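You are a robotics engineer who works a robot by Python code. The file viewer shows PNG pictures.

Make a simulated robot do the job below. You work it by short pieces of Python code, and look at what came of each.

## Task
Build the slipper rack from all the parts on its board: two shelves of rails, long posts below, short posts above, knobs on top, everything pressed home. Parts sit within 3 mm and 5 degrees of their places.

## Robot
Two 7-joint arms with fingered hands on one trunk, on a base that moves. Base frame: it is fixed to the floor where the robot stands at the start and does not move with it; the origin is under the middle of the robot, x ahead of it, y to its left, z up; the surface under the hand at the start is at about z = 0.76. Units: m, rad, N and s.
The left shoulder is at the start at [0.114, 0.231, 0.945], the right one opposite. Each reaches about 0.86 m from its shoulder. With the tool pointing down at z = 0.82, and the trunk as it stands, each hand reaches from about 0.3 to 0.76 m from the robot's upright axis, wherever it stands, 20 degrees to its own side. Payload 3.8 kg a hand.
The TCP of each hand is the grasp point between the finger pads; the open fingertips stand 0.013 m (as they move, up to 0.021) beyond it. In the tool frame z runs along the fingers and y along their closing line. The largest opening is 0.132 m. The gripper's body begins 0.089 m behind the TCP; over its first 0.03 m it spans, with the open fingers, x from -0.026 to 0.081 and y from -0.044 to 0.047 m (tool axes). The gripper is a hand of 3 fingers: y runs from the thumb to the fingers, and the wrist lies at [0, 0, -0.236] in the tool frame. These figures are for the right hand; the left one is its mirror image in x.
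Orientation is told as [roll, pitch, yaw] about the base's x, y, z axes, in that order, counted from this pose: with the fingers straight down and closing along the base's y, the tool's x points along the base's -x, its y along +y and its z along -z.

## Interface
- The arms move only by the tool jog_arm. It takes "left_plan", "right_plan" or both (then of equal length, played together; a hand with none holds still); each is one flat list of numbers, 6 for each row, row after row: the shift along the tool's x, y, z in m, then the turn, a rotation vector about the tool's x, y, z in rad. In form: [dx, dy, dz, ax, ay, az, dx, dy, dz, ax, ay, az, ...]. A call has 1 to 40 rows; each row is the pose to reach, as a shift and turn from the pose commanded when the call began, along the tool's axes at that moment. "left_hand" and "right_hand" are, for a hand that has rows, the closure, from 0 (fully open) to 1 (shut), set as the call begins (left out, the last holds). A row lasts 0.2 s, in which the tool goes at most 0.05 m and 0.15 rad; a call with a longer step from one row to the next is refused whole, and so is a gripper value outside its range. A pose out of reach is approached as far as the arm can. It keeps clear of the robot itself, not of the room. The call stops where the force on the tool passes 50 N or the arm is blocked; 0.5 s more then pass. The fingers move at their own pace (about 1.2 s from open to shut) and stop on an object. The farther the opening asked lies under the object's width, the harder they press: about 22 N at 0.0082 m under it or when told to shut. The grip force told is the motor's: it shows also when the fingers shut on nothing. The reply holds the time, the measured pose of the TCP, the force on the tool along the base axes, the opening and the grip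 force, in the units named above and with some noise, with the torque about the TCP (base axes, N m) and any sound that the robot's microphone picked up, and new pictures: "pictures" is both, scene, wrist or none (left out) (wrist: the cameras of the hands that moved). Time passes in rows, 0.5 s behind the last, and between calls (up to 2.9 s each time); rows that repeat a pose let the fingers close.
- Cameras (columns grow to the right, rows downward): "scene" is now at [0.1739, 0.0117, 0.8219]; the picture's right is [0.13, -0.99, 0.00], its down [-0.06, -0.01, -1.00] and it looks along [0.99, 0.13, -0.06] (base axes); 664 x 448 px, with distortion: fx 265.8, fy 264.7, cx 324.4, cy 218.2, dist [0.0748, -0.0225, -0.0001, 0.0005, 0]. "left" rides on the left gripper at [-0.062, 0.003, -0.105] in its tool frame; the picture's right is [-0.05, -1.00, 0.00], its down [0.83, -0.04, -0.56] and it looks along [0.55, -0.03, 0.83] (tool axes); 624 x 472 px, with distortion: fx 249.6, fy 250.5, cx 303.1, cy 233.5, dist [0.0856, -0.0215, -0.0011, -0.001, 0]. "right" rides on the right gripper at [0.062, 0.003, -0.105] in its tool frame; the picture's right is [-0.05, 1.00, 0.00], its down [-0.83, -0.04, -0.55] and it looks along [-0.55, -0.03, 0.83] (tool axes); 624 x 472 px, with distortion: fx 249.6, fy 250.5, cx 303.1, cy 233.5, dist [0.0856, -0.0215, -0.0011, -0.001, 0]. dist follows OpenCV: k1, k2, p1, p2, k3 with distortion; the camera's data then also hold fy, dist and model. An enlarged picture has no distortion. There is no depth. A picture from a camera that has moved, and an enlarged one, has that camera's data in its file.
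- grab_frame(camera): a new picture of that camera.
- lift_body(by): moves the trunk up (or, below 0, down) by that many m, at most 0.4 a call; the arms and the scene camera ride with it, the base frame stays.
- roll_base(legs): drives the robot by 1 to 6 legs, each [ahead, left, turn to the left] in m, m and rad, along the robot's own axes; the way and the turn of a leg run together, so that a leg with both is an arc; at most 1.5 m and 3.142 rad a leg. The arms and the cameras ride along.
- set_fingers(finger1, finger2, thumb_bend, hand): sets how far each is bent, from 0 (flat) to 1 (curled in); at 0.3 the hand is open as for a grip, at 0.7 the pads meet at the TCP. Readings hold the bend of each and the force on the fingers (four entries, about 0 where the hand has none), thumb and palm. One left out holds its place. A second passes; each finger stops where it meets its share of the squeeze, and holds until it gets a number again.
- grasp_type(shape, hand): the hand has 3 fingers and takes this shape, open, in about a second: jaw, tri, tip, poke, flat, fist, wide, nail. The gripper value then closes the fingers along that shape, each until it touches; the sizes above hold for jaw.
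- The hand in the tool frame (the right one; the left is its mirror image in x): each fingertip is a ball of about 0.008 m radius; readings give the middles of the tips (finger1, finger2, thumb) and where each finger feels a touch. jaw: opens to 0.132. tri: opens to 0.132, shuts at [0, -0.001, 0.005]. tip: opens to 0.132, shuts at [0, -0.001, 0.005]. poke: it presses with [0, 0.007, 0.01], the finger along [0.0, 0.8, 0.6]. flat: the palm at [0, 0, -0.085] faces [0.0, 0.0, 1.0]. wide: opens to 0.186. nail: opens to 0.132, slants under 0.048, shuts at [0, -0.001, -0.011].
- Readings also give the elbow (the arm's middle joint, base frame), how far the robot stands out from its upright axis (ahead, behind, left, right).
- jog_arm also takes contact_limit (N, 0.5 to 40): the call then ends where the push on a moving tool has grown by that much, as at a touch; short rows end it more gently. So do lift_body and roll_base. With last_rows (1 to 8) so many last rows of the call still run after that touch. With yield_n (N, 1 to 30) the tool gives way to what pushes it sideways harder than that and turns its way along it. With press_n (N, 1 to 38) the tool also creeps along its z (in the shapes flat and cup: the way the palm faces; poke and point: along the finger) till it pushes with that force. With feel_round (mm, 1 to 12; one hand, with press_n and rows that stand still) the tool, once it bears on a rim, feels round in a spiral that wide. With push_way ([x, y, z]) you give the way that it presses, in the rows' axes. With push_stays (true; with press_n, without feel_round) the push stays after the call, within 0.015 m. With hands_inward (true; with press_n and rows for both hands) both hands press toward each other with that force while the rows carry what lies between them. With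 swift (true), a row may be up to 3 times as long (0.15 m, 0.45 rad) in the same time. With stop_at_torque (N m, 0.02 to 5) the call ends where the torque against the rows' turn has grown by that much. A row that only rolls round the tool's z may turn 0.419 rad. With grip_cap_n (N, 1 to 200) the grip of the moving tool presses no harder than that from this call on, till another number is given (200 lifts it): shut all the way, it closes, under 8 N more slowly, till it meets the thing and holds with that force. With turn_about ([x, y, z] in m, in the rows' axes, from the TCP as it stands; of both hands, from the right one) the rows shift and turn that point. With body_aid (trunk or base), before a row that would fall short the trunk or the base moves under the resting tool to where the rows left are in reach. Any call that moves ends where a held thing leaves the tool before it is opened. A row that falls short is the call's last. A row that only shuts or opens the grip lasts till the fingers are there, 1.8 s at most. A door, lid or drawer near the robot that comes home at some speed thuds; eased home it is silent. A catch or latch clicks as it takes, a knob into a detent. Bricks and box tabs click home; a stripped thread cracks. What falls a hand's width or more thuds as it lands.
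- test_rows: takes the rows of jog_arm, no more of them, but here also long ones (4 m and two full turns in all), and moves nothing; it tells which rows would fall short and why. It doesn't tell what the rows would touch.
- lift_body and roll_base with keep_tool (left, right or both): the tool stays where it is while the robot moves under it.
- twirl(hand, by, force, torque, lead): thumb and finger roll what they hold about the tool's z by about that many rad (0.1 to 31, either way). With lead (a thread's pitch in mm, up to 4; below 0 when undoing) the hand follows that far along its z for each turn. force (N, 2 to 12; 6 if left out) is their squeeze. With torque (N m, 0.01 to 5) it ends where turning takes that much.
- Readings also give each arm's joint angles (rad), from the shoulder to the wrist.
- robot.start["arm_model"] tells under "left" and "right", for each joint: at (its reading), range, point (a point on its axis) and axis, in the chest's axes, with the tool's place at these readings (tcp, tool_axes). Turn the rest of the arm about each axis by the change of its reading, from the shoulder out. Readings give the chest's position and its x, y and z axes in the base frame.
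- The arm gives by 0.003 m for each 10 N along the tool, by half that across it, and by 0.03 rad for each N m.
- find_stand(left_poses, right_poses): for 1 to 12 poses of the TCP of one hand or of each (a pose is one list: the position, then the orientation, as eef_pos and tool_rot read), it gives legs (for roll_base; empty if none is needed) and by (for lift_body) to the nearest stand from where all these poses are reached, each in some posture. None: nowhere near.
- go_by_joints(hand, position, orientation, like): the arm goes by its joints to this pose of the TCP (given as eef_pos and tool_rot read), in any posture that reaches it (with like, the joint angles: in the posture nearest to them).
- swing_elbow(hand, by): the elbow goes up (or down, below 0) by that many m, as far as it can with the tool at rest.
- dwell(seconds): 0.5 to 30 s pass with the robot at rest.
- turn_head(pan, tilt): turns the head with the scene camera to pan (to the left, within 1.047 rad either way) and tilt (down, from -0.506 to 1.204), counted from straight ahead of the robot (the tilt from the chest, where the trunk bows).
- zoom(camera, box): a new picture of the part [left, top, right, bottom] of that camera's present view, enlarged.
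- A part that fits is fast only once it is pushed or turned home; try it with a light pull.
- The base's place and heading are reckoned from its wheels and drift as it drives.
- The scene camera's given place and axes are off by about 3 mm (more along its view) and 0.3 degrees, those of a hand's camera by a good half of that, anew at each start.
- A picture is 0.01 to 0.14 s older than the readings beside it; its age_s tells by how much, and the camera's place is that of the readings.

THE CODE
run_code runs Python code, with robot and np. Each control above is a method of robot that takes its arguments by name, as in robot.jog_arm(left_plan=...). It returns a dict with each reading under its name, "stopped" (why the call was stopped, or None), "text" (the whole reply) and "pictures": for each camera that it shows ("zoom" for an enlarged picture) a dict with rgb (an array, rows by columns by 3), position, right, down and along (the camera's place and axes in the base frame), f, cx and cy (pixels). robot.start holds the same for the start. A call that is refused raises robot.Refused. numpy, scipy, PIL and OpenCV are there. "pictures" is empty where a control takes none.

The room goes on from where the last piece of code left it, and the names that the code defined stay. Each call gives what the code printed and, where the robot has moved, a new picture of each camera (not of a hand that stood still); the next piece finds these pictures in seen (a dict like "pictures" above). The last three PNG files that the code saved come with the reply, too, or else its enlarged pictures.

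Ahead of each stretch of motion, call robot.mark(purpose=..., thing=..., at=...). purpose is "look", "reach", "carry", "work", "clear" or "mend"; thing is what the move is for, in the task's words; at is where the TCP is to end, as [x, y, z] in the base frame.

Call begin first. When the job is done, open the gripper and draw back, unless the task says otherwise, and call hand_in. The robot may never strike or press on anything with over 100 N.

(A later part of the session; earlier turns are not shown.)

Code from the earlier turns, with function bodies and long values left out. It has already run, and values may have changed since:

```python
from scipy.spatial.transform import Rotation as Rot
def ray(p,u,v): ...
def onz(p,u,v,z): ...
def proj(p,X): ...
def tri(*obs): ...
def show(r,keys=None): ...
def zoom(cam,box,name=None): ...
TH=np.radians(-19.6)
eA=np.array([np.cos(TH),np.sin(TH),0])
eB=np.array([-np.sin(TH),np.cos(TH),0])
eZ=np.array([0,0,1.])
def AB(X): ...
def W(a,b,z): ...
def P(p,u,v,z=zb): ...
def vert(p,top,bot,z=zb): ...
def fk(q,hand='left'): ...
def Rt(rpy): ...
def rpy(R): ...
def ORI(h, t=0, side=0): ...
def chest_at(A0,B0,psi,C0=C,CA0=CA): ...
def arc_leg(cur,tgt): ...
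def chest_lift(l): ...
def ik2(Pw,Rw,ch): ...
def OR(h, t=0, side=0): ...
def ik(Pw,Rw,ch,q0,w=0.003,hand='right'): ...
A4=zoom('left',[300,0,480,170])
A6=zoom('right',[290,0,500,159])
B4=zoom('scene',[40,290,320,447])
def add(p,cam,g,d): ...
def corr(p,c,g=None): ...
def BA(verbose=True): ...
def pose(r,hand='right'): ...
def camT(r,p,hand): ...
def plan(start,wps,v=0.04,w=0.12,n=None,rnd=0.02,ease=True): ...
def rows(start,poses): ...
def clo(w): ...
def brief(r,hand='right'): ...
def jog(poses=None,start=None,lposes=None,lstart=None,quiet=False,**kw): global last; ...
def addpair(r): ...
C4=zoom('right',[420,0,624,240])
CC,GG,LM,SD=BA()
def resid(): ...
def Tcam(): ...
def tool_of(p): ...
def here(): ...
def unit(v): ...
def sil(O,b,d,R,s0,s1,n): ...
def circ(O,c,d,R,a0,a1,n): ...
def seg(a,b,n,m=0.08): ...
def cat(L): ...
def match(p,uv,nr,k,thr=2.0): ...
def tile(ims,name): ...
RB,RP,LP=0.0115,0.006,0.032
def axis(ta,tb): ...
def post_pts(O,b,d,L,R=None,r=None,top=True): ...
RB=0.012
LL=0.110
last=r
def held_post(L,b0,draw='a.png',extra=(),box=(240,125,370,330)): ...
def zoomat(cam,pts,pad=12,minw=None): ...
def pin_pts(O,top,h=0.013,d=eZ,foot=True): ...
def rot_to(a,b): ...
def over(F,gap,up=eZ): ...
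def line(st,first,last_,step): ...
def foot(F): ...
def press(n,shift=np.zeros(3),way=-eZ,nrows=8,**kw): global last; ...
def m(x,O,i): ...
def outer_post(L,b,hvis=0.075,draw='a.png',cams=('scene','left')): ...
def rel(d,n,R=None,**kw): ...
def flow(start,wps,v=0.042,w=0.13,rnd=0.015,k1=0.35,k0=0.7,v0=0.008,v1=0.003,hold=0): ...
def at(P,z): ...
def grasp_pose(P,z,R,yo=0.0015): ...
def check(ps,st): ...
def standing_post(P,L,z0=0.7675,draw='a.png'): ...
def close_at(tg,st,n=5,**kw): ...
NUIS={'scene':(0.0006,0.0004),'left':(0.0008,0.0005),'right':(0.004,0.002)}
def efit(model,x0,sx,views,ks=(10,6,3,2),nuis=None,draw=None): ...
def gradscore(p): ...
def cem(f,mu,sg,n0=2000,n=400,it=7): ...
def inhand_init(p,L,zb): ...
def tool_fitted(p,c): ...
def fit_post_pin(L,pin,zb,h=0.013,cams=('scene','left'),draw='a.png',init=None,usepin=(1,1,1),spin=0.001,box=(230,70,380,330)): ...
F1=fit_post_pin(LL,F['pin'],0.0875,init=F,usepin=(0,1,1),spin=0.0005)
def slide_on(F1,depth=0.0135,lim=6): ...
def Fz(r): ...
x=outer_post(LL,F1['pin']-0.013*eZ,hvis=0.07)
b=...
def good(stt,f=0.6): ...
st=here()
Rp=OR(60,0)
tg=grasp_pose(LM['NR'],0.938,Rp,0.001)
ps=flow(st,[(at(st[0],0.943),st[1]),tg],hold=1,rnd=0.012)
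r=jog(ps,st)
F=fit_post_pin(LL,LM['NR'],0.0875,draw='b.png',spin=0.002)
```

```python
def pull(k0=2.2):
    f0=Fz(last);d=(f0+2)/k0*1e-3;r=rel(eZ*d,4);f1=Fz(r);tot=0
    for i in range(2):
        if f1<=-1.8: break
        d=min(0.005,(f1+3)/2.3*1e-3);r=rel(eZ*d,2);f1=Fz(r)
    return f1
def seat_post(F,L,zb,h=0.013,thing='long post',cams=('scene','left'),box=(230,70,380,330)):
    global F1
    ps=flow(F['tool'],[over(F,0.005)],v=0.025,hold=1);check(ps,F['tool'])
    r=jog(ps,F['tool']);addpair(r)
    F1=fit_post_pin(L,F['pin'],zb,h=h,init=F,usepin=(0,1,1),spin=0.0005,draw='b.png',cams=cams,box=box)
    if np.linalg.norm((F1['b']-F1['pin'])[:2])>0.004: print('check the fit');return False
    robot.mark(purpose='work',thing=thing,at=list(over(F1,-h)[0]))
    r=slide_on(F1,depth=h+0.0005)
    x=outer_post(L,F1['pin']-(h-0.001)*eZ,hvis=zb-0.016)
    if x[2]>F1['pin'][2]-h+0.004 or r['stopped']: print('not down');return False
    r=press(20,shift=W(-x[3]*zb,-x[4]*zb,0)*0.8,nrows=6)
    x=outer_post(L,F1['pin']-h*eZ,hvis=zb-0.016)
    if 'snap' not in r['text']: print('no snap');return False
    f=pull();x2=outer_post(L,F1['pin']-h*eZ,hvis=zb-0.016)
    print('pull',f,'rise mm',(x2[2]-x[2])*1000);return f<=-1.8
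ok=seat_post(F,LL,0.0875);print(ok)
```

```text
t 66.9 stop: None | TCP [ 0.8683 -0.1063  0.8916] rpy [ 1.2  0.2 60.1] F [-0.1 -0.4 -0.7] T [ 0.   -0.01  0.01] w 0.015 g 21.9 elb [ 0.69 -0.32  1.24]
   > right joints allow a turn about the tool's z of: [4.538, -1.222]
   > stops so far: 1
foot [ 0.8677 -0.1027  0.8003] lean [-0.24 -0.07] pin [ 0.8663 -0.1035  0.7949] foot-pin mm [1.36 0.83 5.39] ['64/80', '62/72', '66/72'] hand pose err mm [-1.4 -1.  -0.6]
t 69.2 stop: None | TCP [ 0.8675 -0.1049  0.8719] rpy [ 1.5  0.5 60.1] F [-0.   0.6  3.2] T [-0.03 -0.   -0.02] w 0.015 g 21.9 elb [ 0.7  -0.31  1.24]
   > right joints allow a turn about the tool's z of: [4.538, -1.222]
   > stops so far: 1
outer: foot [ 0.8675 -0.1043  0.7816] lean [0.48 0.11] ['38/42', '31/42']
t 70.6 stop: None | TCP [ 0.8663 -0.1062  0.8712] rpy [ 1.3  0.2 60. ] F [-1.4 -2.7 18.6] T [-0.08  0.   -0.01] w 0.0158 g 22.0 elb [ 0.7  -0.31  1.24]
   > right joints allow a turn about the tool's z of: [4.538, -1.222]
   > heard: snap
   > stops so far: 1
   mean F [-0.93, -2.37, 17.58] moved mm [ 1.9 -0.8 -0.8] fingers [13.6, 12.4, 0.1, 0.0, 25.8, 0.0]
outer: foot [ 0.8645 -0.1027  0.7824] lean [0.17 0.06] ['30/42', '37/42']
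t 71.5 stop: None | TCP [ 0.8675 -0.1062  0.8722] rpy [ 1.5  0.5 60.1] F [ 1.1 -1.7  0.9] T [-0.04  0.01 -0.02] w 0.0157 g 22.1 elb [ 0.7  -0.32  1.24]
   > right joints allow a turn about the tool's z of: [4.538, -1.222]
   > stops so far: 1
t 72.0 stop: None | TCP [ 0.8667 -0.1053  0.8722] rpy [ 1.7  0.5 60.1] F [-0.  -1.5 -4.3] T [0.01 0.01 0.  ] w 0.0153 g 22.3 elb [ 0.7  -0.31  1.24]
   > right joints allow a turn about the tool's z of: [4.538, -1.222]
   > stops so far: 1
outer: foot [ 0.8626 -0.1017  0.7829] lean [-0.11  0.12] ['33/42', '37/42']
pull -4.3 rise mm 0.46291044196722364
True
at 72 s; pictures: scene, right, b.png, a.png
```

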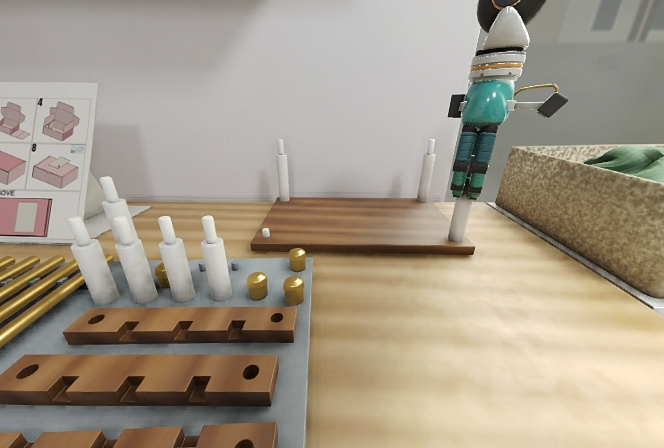

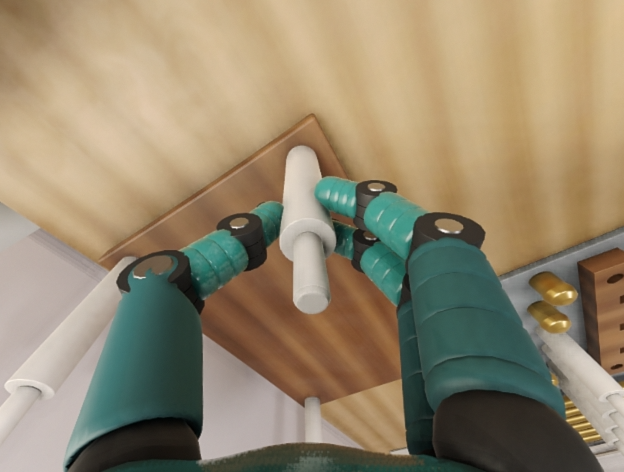

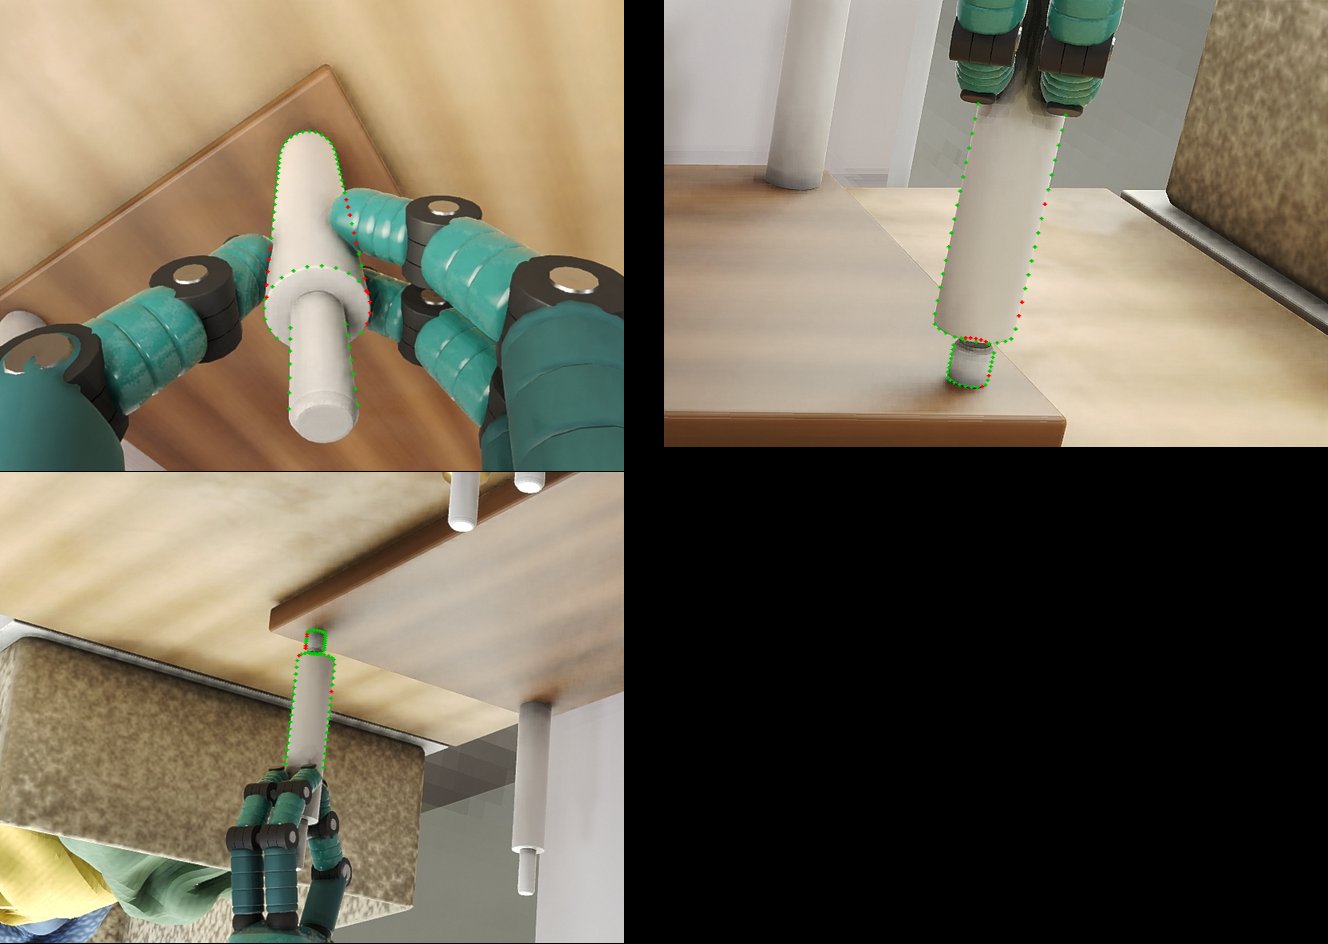

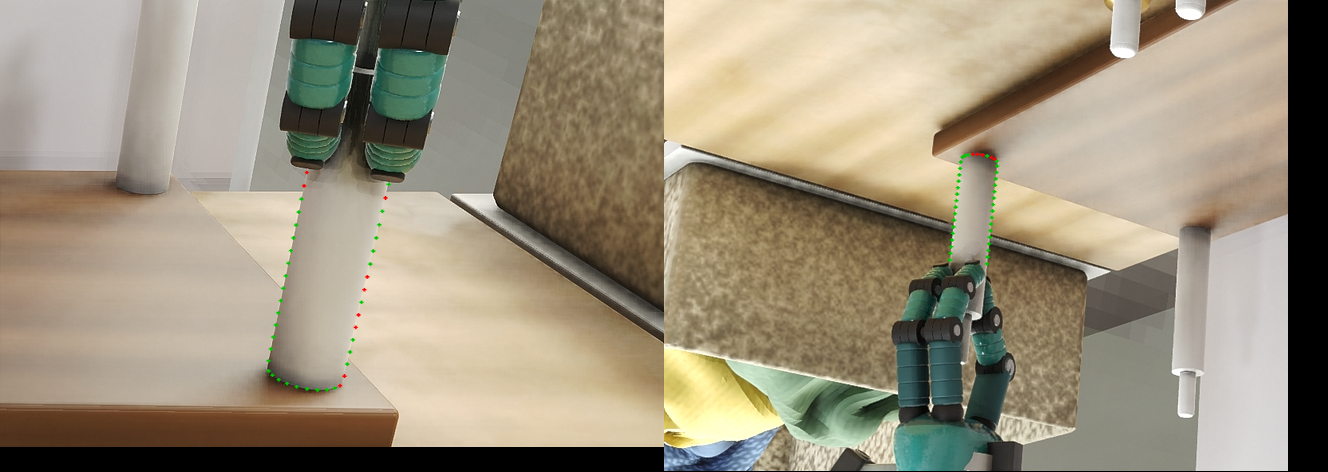

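```python
def fetch_post(name,L,zt,Rg,zsafe,thing,pre=(),w=0.040):
    st=here();g=grasp_pose(LM[name],zt,Rg,0.003)
    ps=[st]*2+flow(st,[(at(st[0],zsafe),st[1])]+list(pre)+[(at(g[0],min(zsafe,0.965)),Rg),g]);check(ps,st)
    robot.mark(purpose='reach',thing=thing,at=list(g[0]))
    r=jog(ps,st,right_hand=clo(w));addpair(r)
    b,st=standing_post(LM[name],L,draw='c.png')
    tg=grasp_pose(b,zt,st[1],0.003);e=st[1].T@(tg[0]-st[0]);print('error mm (tool)',(e*1000).round(1))
    if np.linalg.norm(e[:2])>0.005: raise RuntimeError('large error')
    r=close_at(tg,st);addpair(r)
fetch_post('l1',LL,0.855,OR(90),0.965,'long post')
st=here();Rp=OR(90,0);tg=grasp_pose(LM['NL'],0.938,Rp,0.001)
ps=flow(st,[(at(st[0],0.943),st[1]),tg],hold=1,rnd=0.012);check(ps,st)
robot.mark(purpose='carry',thing='long post',at=list(at(tg[0],0.874)))
r=jog(ps,st);addpair(r)
F=fit_post_pin(LL,LM['NL'],0.0875,draw='b.png',spin=0.002);print(F['bt'],F['dt'])
```

```text
t 78.6 stop: None | TCP [0.7819 0.3983 0.8607] rpy [-0.1  0.2 90. ] F [ 0.1  0.  -0.3] T [0.   0.   0.01] w 0.0405 g 0.1 elb [0.75 0.1  1.12]
   > right joints allow a turn about the tool's z of: [4.538, -1.396]
   > stops so far: 1
post [0.7795 0.3955 0.7671] ['69/80']
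error mm (tool) [ 1.5 -0.   0. ]
t 80.1 stop: None | TCP [0.7828 0.3955 0.8611] rpy [-0.1  0.2 90. ] F [ 0.9 -0.4 -0.6] T [0.01 0.04 0.01] w 0.0123 g 15.3 elb [0.75 0.1  1.12]
   > right joints allow a turn about the tool's z of: [4.538, -1.396]
   > stops so far: 1
   tips [[0.012, 0.0146, 0.006], [-0.0119, 0.0148, 0.005], [-0.0002, -0.0163, 0.0038]] [5.9, 5.3, 0.0, 0.1, 11.3, 0.0]
t 82.8 stop: None | TCP [0.8669 0.2258 0.9433] rpy [-0.1  0.1 90. ] F [ 0.4  0.8 -0.5] T [0.01 0.   0.  ] w 0.0124 g 15.1 elb [ 0.81 -0.07  1.17]
   > right joints allow a turn about the tool's z of: [4.712, -1.222]
   > stops so far: 1
foot [0.8666 0.2276 0.8517] lean [-1.07  0.04] pin [0.8679 0.2275 0.7946] foot-pin mm [-1.31  0.1  57.06] ['83/110', '70/72', '70/72'] hand pose err mm [ 1.6 -0.3 -0. ]
[-0.0006  0.0008  0.0927] [ 0.0028  0.0197 -0.9998]
at 83 s; pictures: scene, right, c.png, b.png
```

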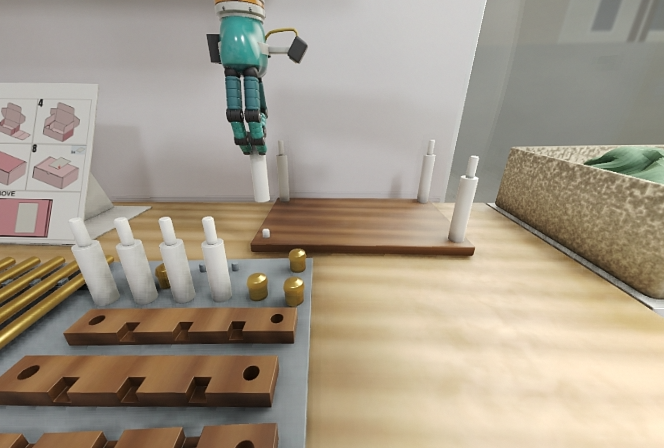

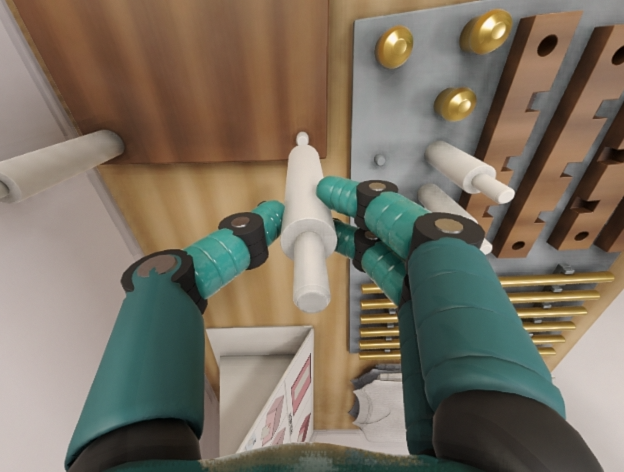

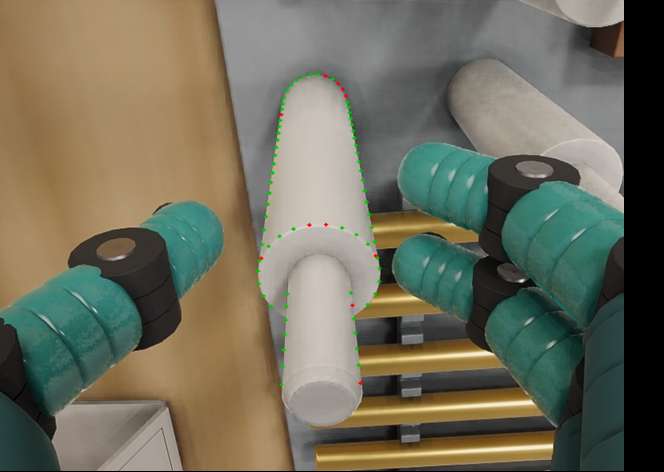

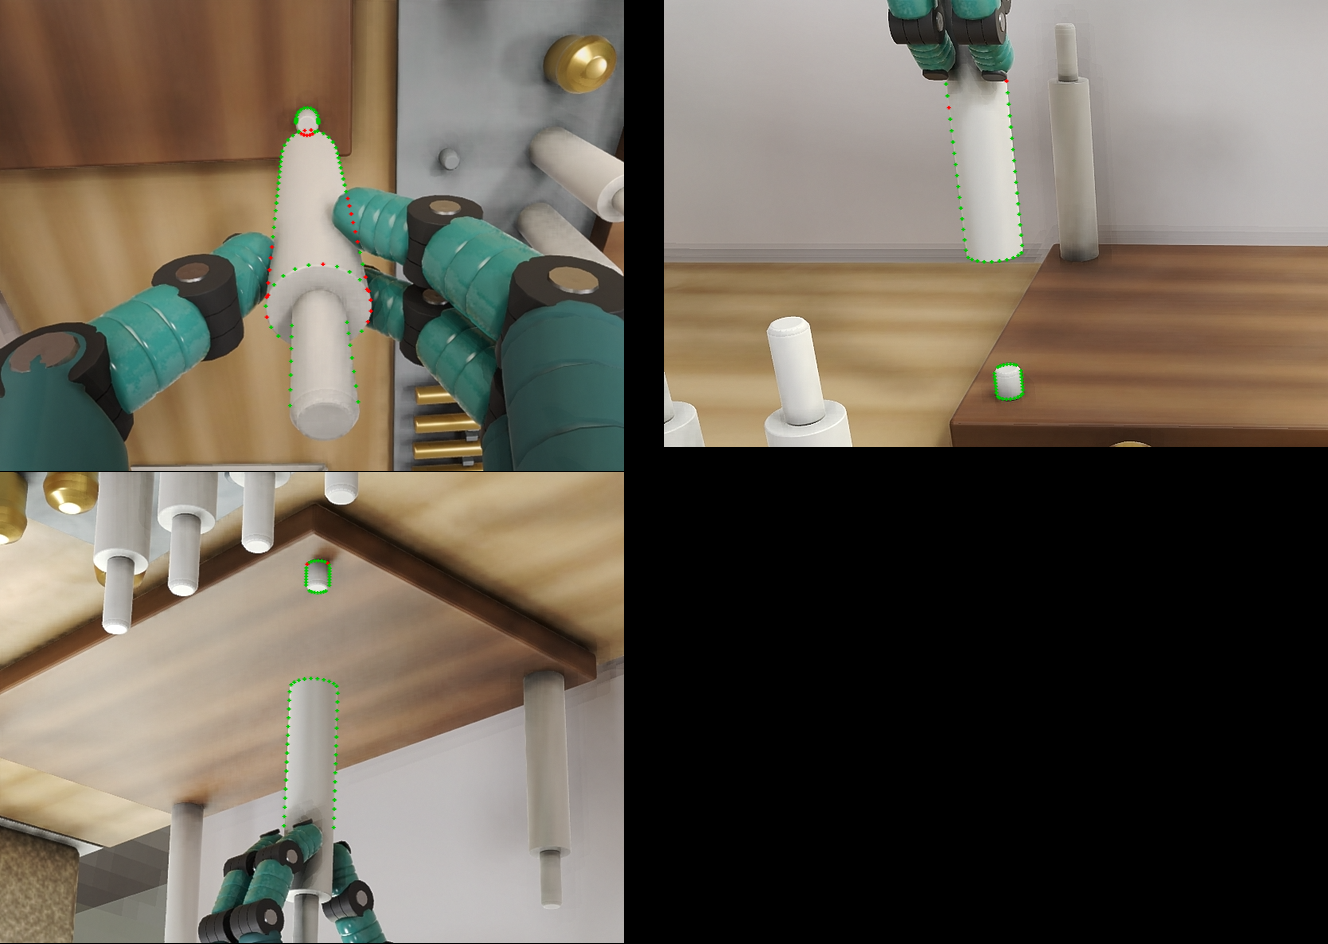

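```python
ok=seat_post(F,LL,0.0875);print(ok)
```

```text
t 84.3 stop: None | TCP [0.8692 0.2276 0.8935] rpy [ 1.  -0.2 90.1] F [-0.5 -0.2 -0.4] T [-0.01  0.02  0.01] w 0.0124 g 15.6 elb [ 0.81 -0.06  1.15]
   > right joints allow a turn about the tool's z of: [4.712, -1.222]
   > stops so far: 1
foot [0.8673 0.2294 0.8005] lean [-0.1  -0.32] pin [0.8679 0.2274 0.7944] foot-pin mm [-0.59  1.97  6.11] ['61/80', '63/72', '59/72'] hand pose err mm [ 0.  -1.8 -1.1]
t 86.6 stop: None | TCP [0.8704 0.225  0.8722] rpy [ 0.9  0.1 90. ] F [ 0.8 -1.2  3.5] T [-0.02  0.02 -0.04] w 0.0123 g 22.2 elb [ 0.81 -0.06  1.14]
   > right joints allow a turn about the tool's z of: [4.712, -1.222]
   > stops so far: 1
outer: foot [0.8686 0.2277 0.7818] lean [ 0.29 -0.09] ['40/42', '41/42']
t 88.0 stop: None | TCP [0.8701 0.226  0.8703] rpy [ 0.7 -0.1 90.1] F [ 0.3 -2.  20. ] T [-0.03  0.01 -0.02] w 0.0136 g 21.8 elb [ 0.82 -0.06  1.14]
   > right joints allow a turn about the tool's z of: [4.712, -1.222]
   > heard: snap
   > stops so far: 1
   mean F [-1.03, -1.64, 17.68] moved mm [ 0.4  0.9 -2. ] fingers [14.9, 13.0, 0.0, 0.1, 26.4, 0.0]
outer: foot [0.8699 0.228  0.7801] lean [0.12 0.09] ['40/42', '34/42']
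t 89.3 stop: None | TCP [0.8701 0.2262 0.8724] rpy [ 0.9  0.2 90. ] F [-0.5 -0.7  1.8] T [ 0.   -0.01  0.  ] w 0.0131 g 15.0 elb [ 0.81 -0.06  1.14]
   > right joints allow a turn about the tool's z of: [4.712, -1.222]
   > stops so far: 1
t 90.1 stop: None | TCP [0.8702 0.2259 0.8726] rpy [ 1.   0.2 90. ] F [ 0.1  4.1 -3. ] T [-0.01 -0.01  0.  ] w 0.0132 g 22.0 elb [ 0.81 -0.06  1.14]
   > right joints allow a turn about the tool's z of: [4.712, -1.222]
   > stops so far: 1
outer: foot [0.865  0.2266 0.7827] lean [0.15 0.04] ['40/42', '42/42']
pull -3.0 rise mm 2.64314739353122
True
at 90 s; pictures: scene, right, b.png, a.png
```

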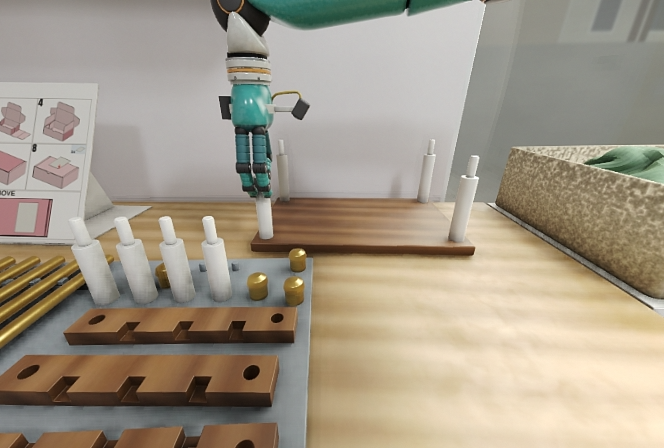

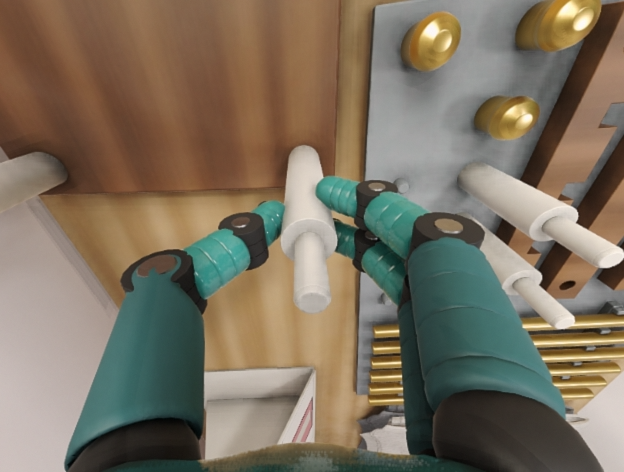

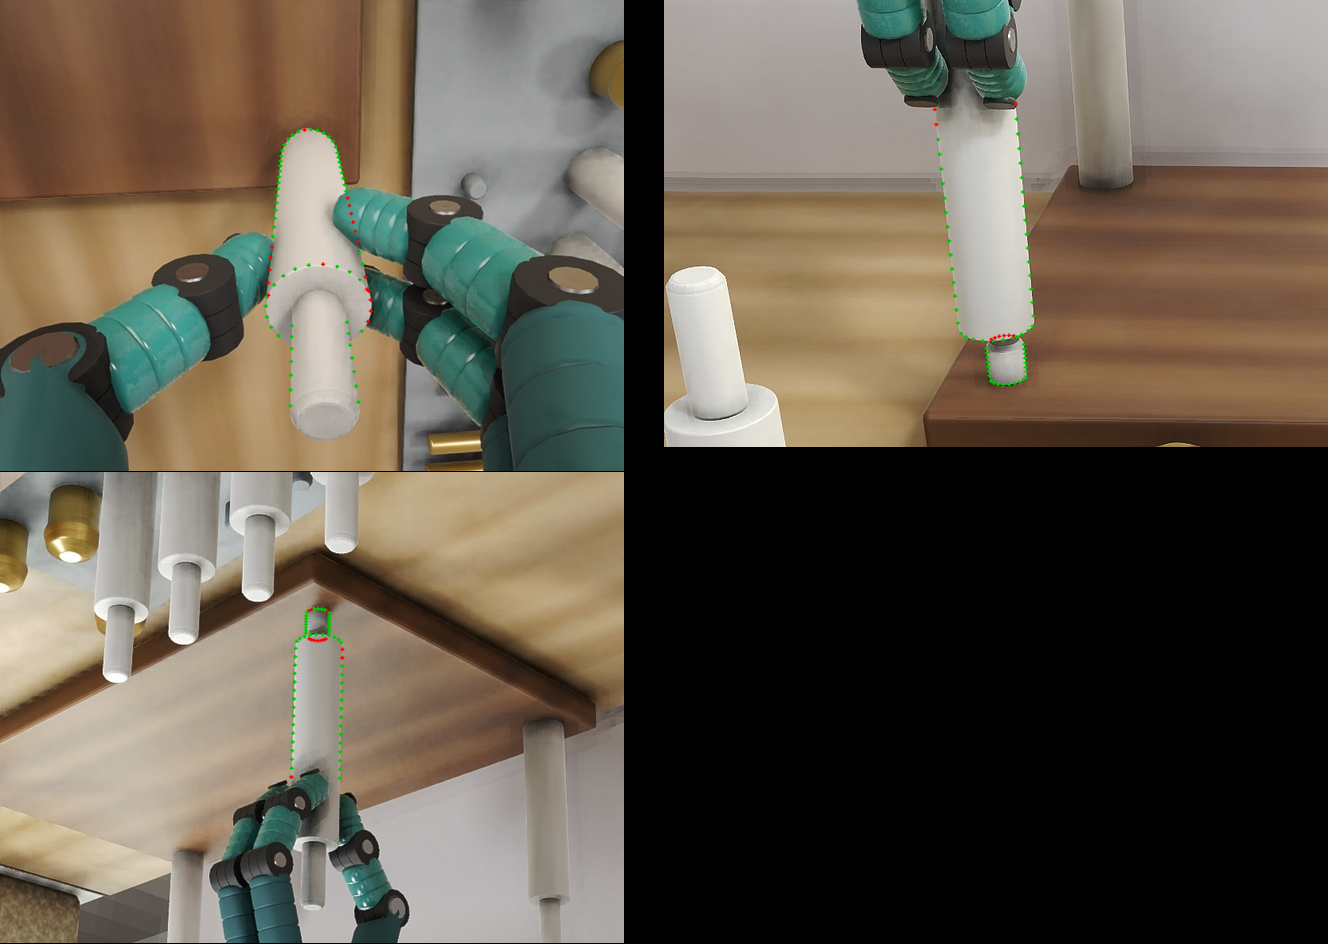

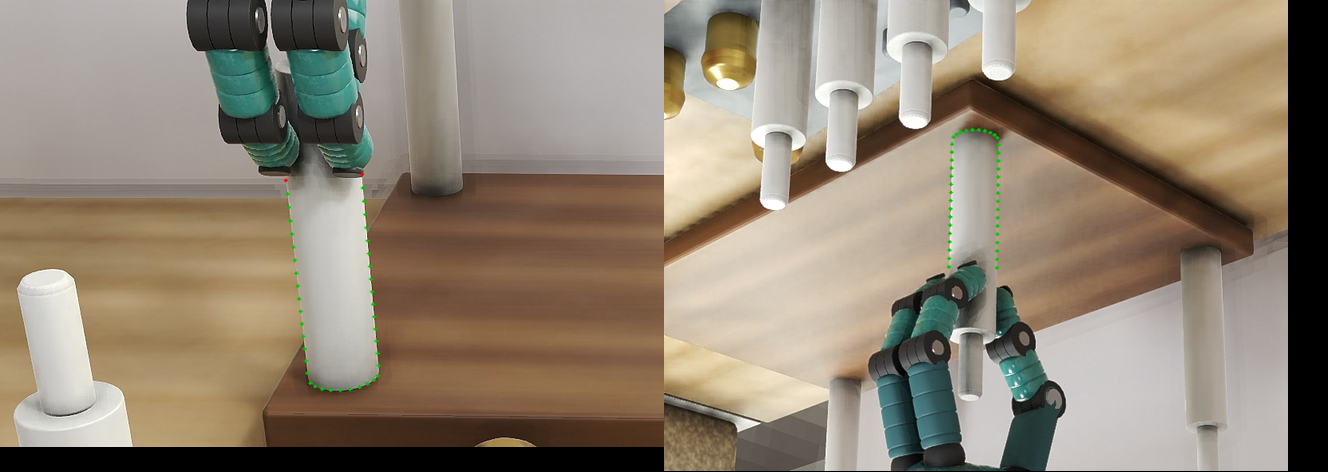

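```python
NUIS['left']=(0.003,0.002);NUIS['scene']=(0.001,0.0008)
BD=dict(L=0.228,Wd=0.033,T=0.018,hx=0.095,hr=0.007,px=0.054,pw=0.015,pl=0.013,pd=0.012)
def bar_pts(O,c,R,D=None,sides=True,n=14):
    """c: middle of the top face; R columns: length, pocket side, up"""
    D=D or BD;L,w,T=D['L']/2,D['Wd']/2,D['T'];P=lambda x,y,z=0:c+R@np.array([x,y,z]);out=[seg(P(-L,-w),P(L,-w),n+6,0.02),seg(P(-L,-w),P(-L,w),5,.15),seg(P(L,-w),P(L,w),5,.15)]
    xs=[-L]+[k*D['px']+s*D['pw']/2 for k in(-1,0,1) for s in(-1,1)]+[L]
    for i in range(0,8,2): out.append(seg(P(xs[i],w),P(xs[i+1],w),5,.12))
    for i in range(1,7,2):
        y=w-D['pl'];out+=[seg(P(xs[i],w),P(xs[i],y),3,.25),seg(P(xs[i+1],w),P(xs[i+1],y),3,.25),seg(P(xs[i],y),P(xs[i+1],y),3,.25)]
    for s in(-1,1): out.append(circ(O,P(s*D['hx'],0),R[:,2],D['hr'],0,340,18))
    return cat(out)
def bar_low(O,c,R,sx,sy,D=None):
    D=D or BD;L,w,T=D['L']/2,D['Wd']/2,D['T'];P=lambda x,y,z=0:c+R@np.array([x,y,z]);out=[]
    if sy: out.append(seg(P(-L,sy*w,-T),P(L,sy*w,-T),18,0.02))
    if sx: out.append(seg(P(sx*L,-w,-T),P(sx*L,w,-T),6,.12))
    return out
def facing(O,c,R):
    o=R.T@(O-c);return (np.sign(o[0]) if abs(o[0])>BD['L']/2+0.03 else 0),(np.sign(o[1]) if abs(o[1])>BD['Wd']/2+0.03 else 0)
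def barR(yaw,pitch=0,roll=0): return Rot.from_euler('z',TH+yaw).as_matrix()@Rot.from_euler('y',pitch).as_matrix()@Rot.from_euler('x',roll).as_matrix()
BARS={}
for i in(1,2,3,4):
    a,b=LM['b%dR'%i],LM['b%dL'%i];d=AB(b-a);yaw=np.arctan2(d[1],d[0])
    BARS[i]=((a+b)/2,yaw if i!=2 else yaw-np.pi)   # pockets on the +y side of barR
V=[(B4,'scene'),(A6,'right'),(A4,'left'),(C4,'right')];keys=['L','Wd','T','hx','hr','px','pw','pl']
c0,y0=BARS[4];fc=[facing(p['position'],c0,barR(y0)) for p,_ in V]
def m(x,O,i):
    D=dict(BD);D.update(zip(keys,x[4:]));c,R=W(*x[:3]),barR(x[3]);return cat([bar_pts(O,c,R,D)]+bar_low(O,c,R,*fc[i],D))
x,sd,stt,cs=efit(m,np.r_[AB(c0),y0,[BD[k] for k in keys]],[.002]*3+[.01]+[.001]*8,V,ks=(6,4,3,2),draw='a.png')
print(x[:4],dict(zip(keys,x[4:].round(5))),sd,stt)
```

```text
[0.6673 0.2646 0.7857 1.5833] {'L': np.float64(0.22904), 'Wd': np.float64(0.03349), 'T': np.float64(0.01744), 'hx': np.float64(0.09477), 'hr': np.float64(0.00673), 'px': np.float64(0.05483), 'pw': np.float64(0.01508), 'pl': np.float64(0.01294)} [0.0008 0.0007 0.0009 0.0013 0.0006 0.0001 0.0002 0.0002 0.0001 0.0002 0.0002 0.0001] ['136/137', '111/113', '106/137', '63/131']
at 90 s; pictures: a.png
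```

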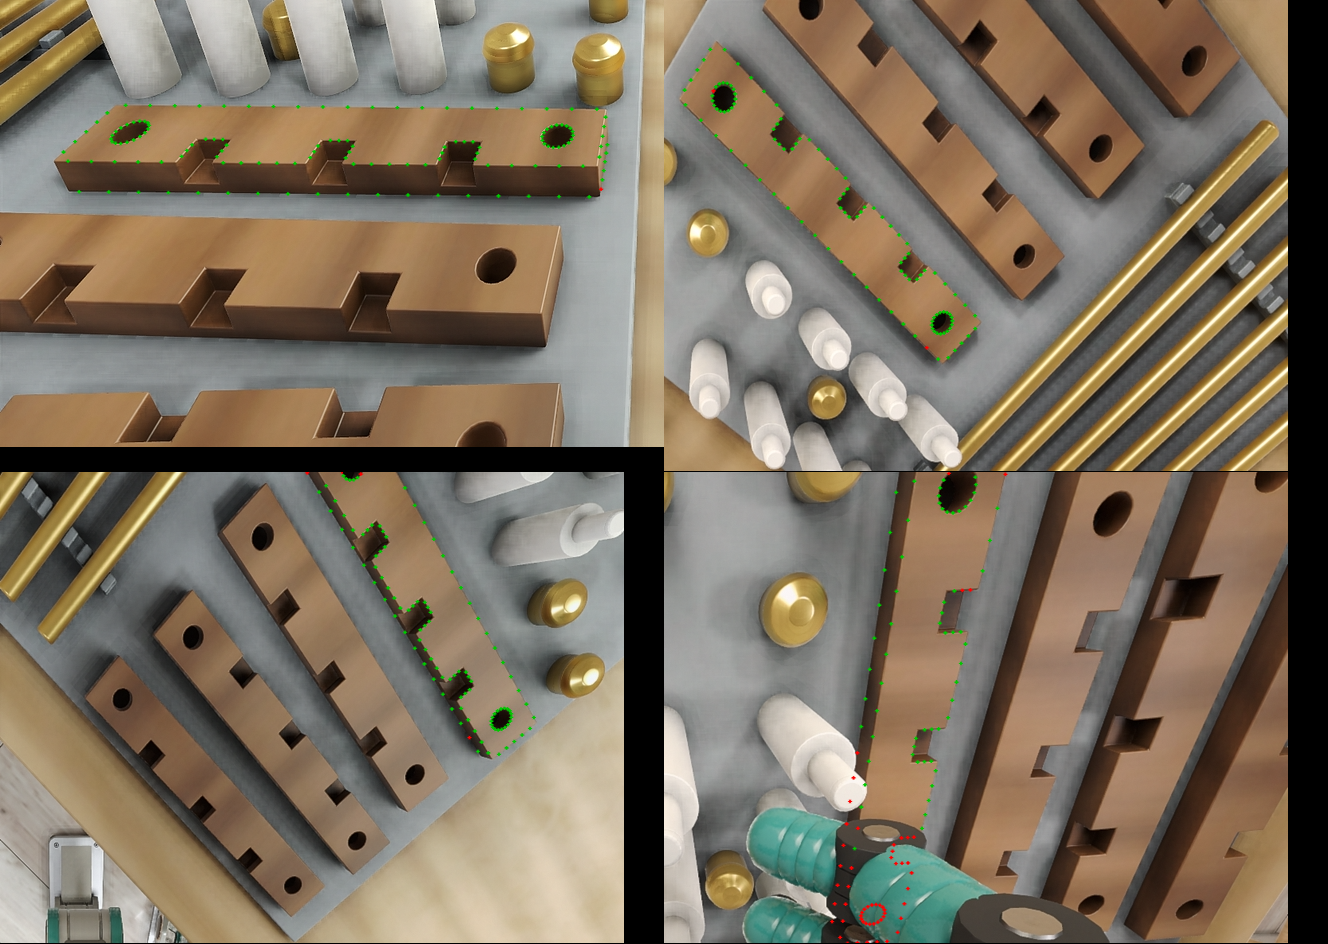

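```python
BD.update(L=0.2295,Wd=0.0336,T=0.0176,hx=0.095,hr=0.00675,px=0.055,pw=0.015,pl=0.013)
c1,y1=BARS[1];Rg=OR(np.degrees(y1));g=(at(c1,0.815)+Rg[:,1]*0.002,Rg)
st=here();ps=[st]*2+flow(st,[(at(st[0],0.965),st[1]),(at(g[0],0.94),Rg),g],rnd=0.025);print(len(ps));check(ps,st)
print(robot.test_rows(right_plan=rows(st,ps+[(at(g[0],0.782),Rg)]))['text'])
robot.mark(purpose='reach',thing='side bar of the lower shelf',at=list(at(g[0],0.7825)))
r=jog(ps,st,right_hand=clo(0.043));addpair(r);print(r['right_fingertips'])
def fit_bar(c0,R0,views,sx=(.003,.003,.002,.02,.003,.003),ks=(14,9,5,3,2),draw='a.png',nuis=None):
    fc=[facing(p['position'],c0,R0) for p,_ in views]
    def RR(x): return Rot.from_euler('z',x[3]).as_matrix()@R0@Rot.from_euler('yx',x[4:6]).as_matrix()
    def m(x,O,i):
        c,R=W(*x[:3]),RR(x);return cat([bar_pts(O,c,R)]+bar_low(O,c,R,*fc[i]))
    x,sd,stt,cs=efit(m,np.r_[AB(c0),0,0,0],sx,views,ks=ks,draw=draw,nuis=nuis)
    R=RR(x);print('bar',x[:3],'yaw',np.degrees(np.arctan2(R[:,0]@eB,R[:,0]@eA)).round(2),'pitch,roll',np.degrees(R[2,:2]).round(2),stt)
    return W(*x[:3]),R,cs
p=zoom('right',[170,0,450,360])
cb,Rb,cs=fit_bar(c1,barR(y1),[(p,'right')],nuis=(1e-6,1e-6))
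t,R=tool_of(p);print('bar in tool',R.T@(cb-t))
```

```text
22
every row is in reach
right fingertips at the last pose, as now bent (base frame): [[0.534, 0.083, 0.778], [0.541, 0.106, 0.778], [0.566, 0.086, 0.779]]
t 95.7 stop: None | TCP [0.4878 0.2691 0.8191] rpy [ 0.2 -0.1 93.8] F [-0.  -0.5  0.7] T [ 0.04 -0.02  0.05] w 0.0428 g 0.1 elb [0.74 0.12 1.1 ]
   > right joints allow a turn about the tool's z of: [3.665, -2.443]
   > stops so far: 1
[[0.0115, 0.0299, 0.0055], [-0.0125, 0.0287, 0.005], [-0.0002, -0.031, 0.0034]]
bar [0.492  0.2691 0.7855] yaw 93.62 pitch,roll [ 0.04 -0.02] ['80/113']
bar in tool [ 0.0013 -0.0029  0.0327]
at 96 s; pictures: scene, right, a.png
```

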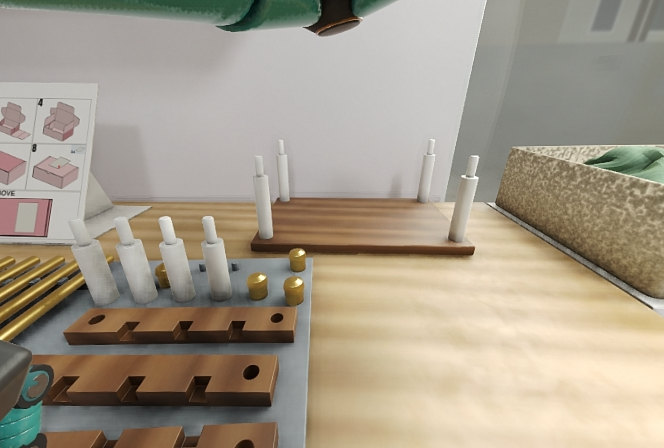

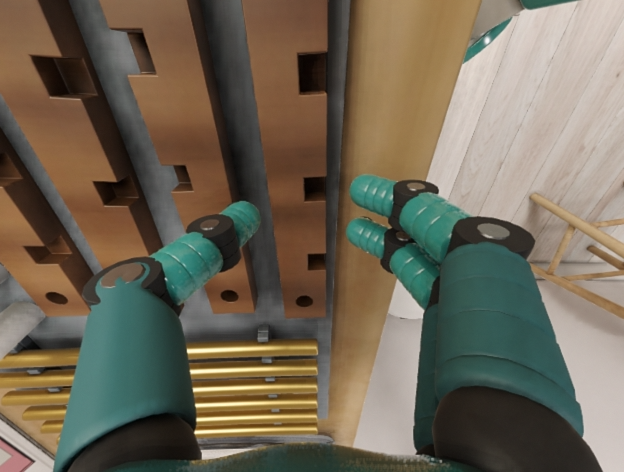

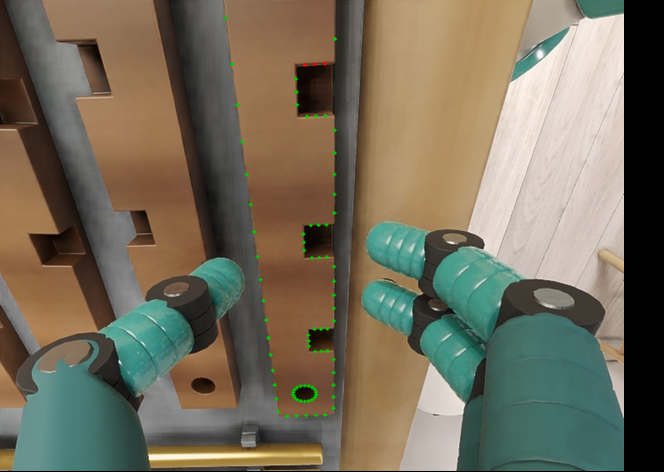

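```python
ZB=0.7817
def rack_pins(zsh,L,hvis,names=('NL','FL','NR','FR'),draw='b.png',cams=('scene','left'),P0=None):
    """posts standing with their shoulder at zsh; rigid rack: centre, yaw, height"""
    offs={'NL':(-.095,.165),'FL':(.095,.165),'NR':(-.095,-.165),'FR':(.095,-.165)}
    def pos(x,k):
        a,b=offs[k];c,s_=np.cos(x[3]),np.sin(x[3]);return W(x[0]+c*a-s_*b,x[1]+s_*a+c*b,x[2])
    x0=np.r_[RK[0],RK[1],zsh,RK[2]];V=[];K=[]
    for c in cams:
        for k in names: V.append((zoomat(c,[pos(x0,k)+0.035*eZ,pos(x0,k)-hvis*eZ]),c));K.append(k)
    def m(x,O,i):
        P=pos(x,K[i]);return cat([sil(O,P,eZ,RB,-hvis,-0.002,10),sil(O,P,eZ,RP,0.006,0.029,7),circ(O,P,eZ,RB,-100,100,10),circ(O,P+0.0313*eZ,eZ,RP-0.0005,140,220,5)])
    x,sd,stt,cs=efit(m,x0,[.003,.003,.002,.01],V,ks=(9,6,3,2),draw=draw);print('rack',x,sd,stt)
    return x,{k:pos(x,k) for k in offs}
RK=[0.9615,0.0615,0.0]
x,SH=rack_pins(ZB+LL,LL,0.04);RK=[x[0],x[1],x[3]]
st=(t,R);tg=(at(cb,cb[2]-0.003)+R[:,1]*0.003,R)
r=jog(flow(st,[tg],v=0.008,v1=0.002),st,contact_limit=5);addpair(r)
p=zoom('right',[170,0,450,360]);cb,Rb,cs=fit_bar(cb,Rb,[(p,'right')],nuis=(1e-6,1e-6))
t,R=tool_of(p);print('bar in tool',R.T@(cb-t),r['right_finger forces'])
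```

```text
rack [ 0.9611  0.0613  0.8913 -0.0084] [0.0007 0.0008 0.0007 0.001 ] ['38/49', '43/49', '41/49', '39/49', '47/49', '48/49', '49/49', '46/49']
t 98.3 stop: stopped in row 6 (right hand): the force on the tool changed by as much as was asked; the commanded pose now lies on the row's line, as far along as the tool got | TCP [0.4901 0.2696 0.7819] rpy [ 0.1 -0.1 93.8] F [-0.3 -0.7  1. ] T [ 0.   -0.04 -0.02] w 0.0432 g 0.1 elb [0.74 0.12 1.08]
   > right joints allow a turn about the tool's z of: [3.84, -2.443]
   > stops so far: 1
   > stopped in row 6 (right hand): the force on the tool changed by as much as was asked; the commanded pose now lies on the row's line, as far along as the tool got
bar [0.4912 0.2691 0.7856] yaw 93.57 pitch,roll [ 0.06 -0.05] ['73/113']
bar in tool [-0.     -0.002  -0.0033] [0.2, 0.0, 0.0, 0.0, 0.9, 0.0]
at 98 s; pictures: scene, right, b.png, a.png
```

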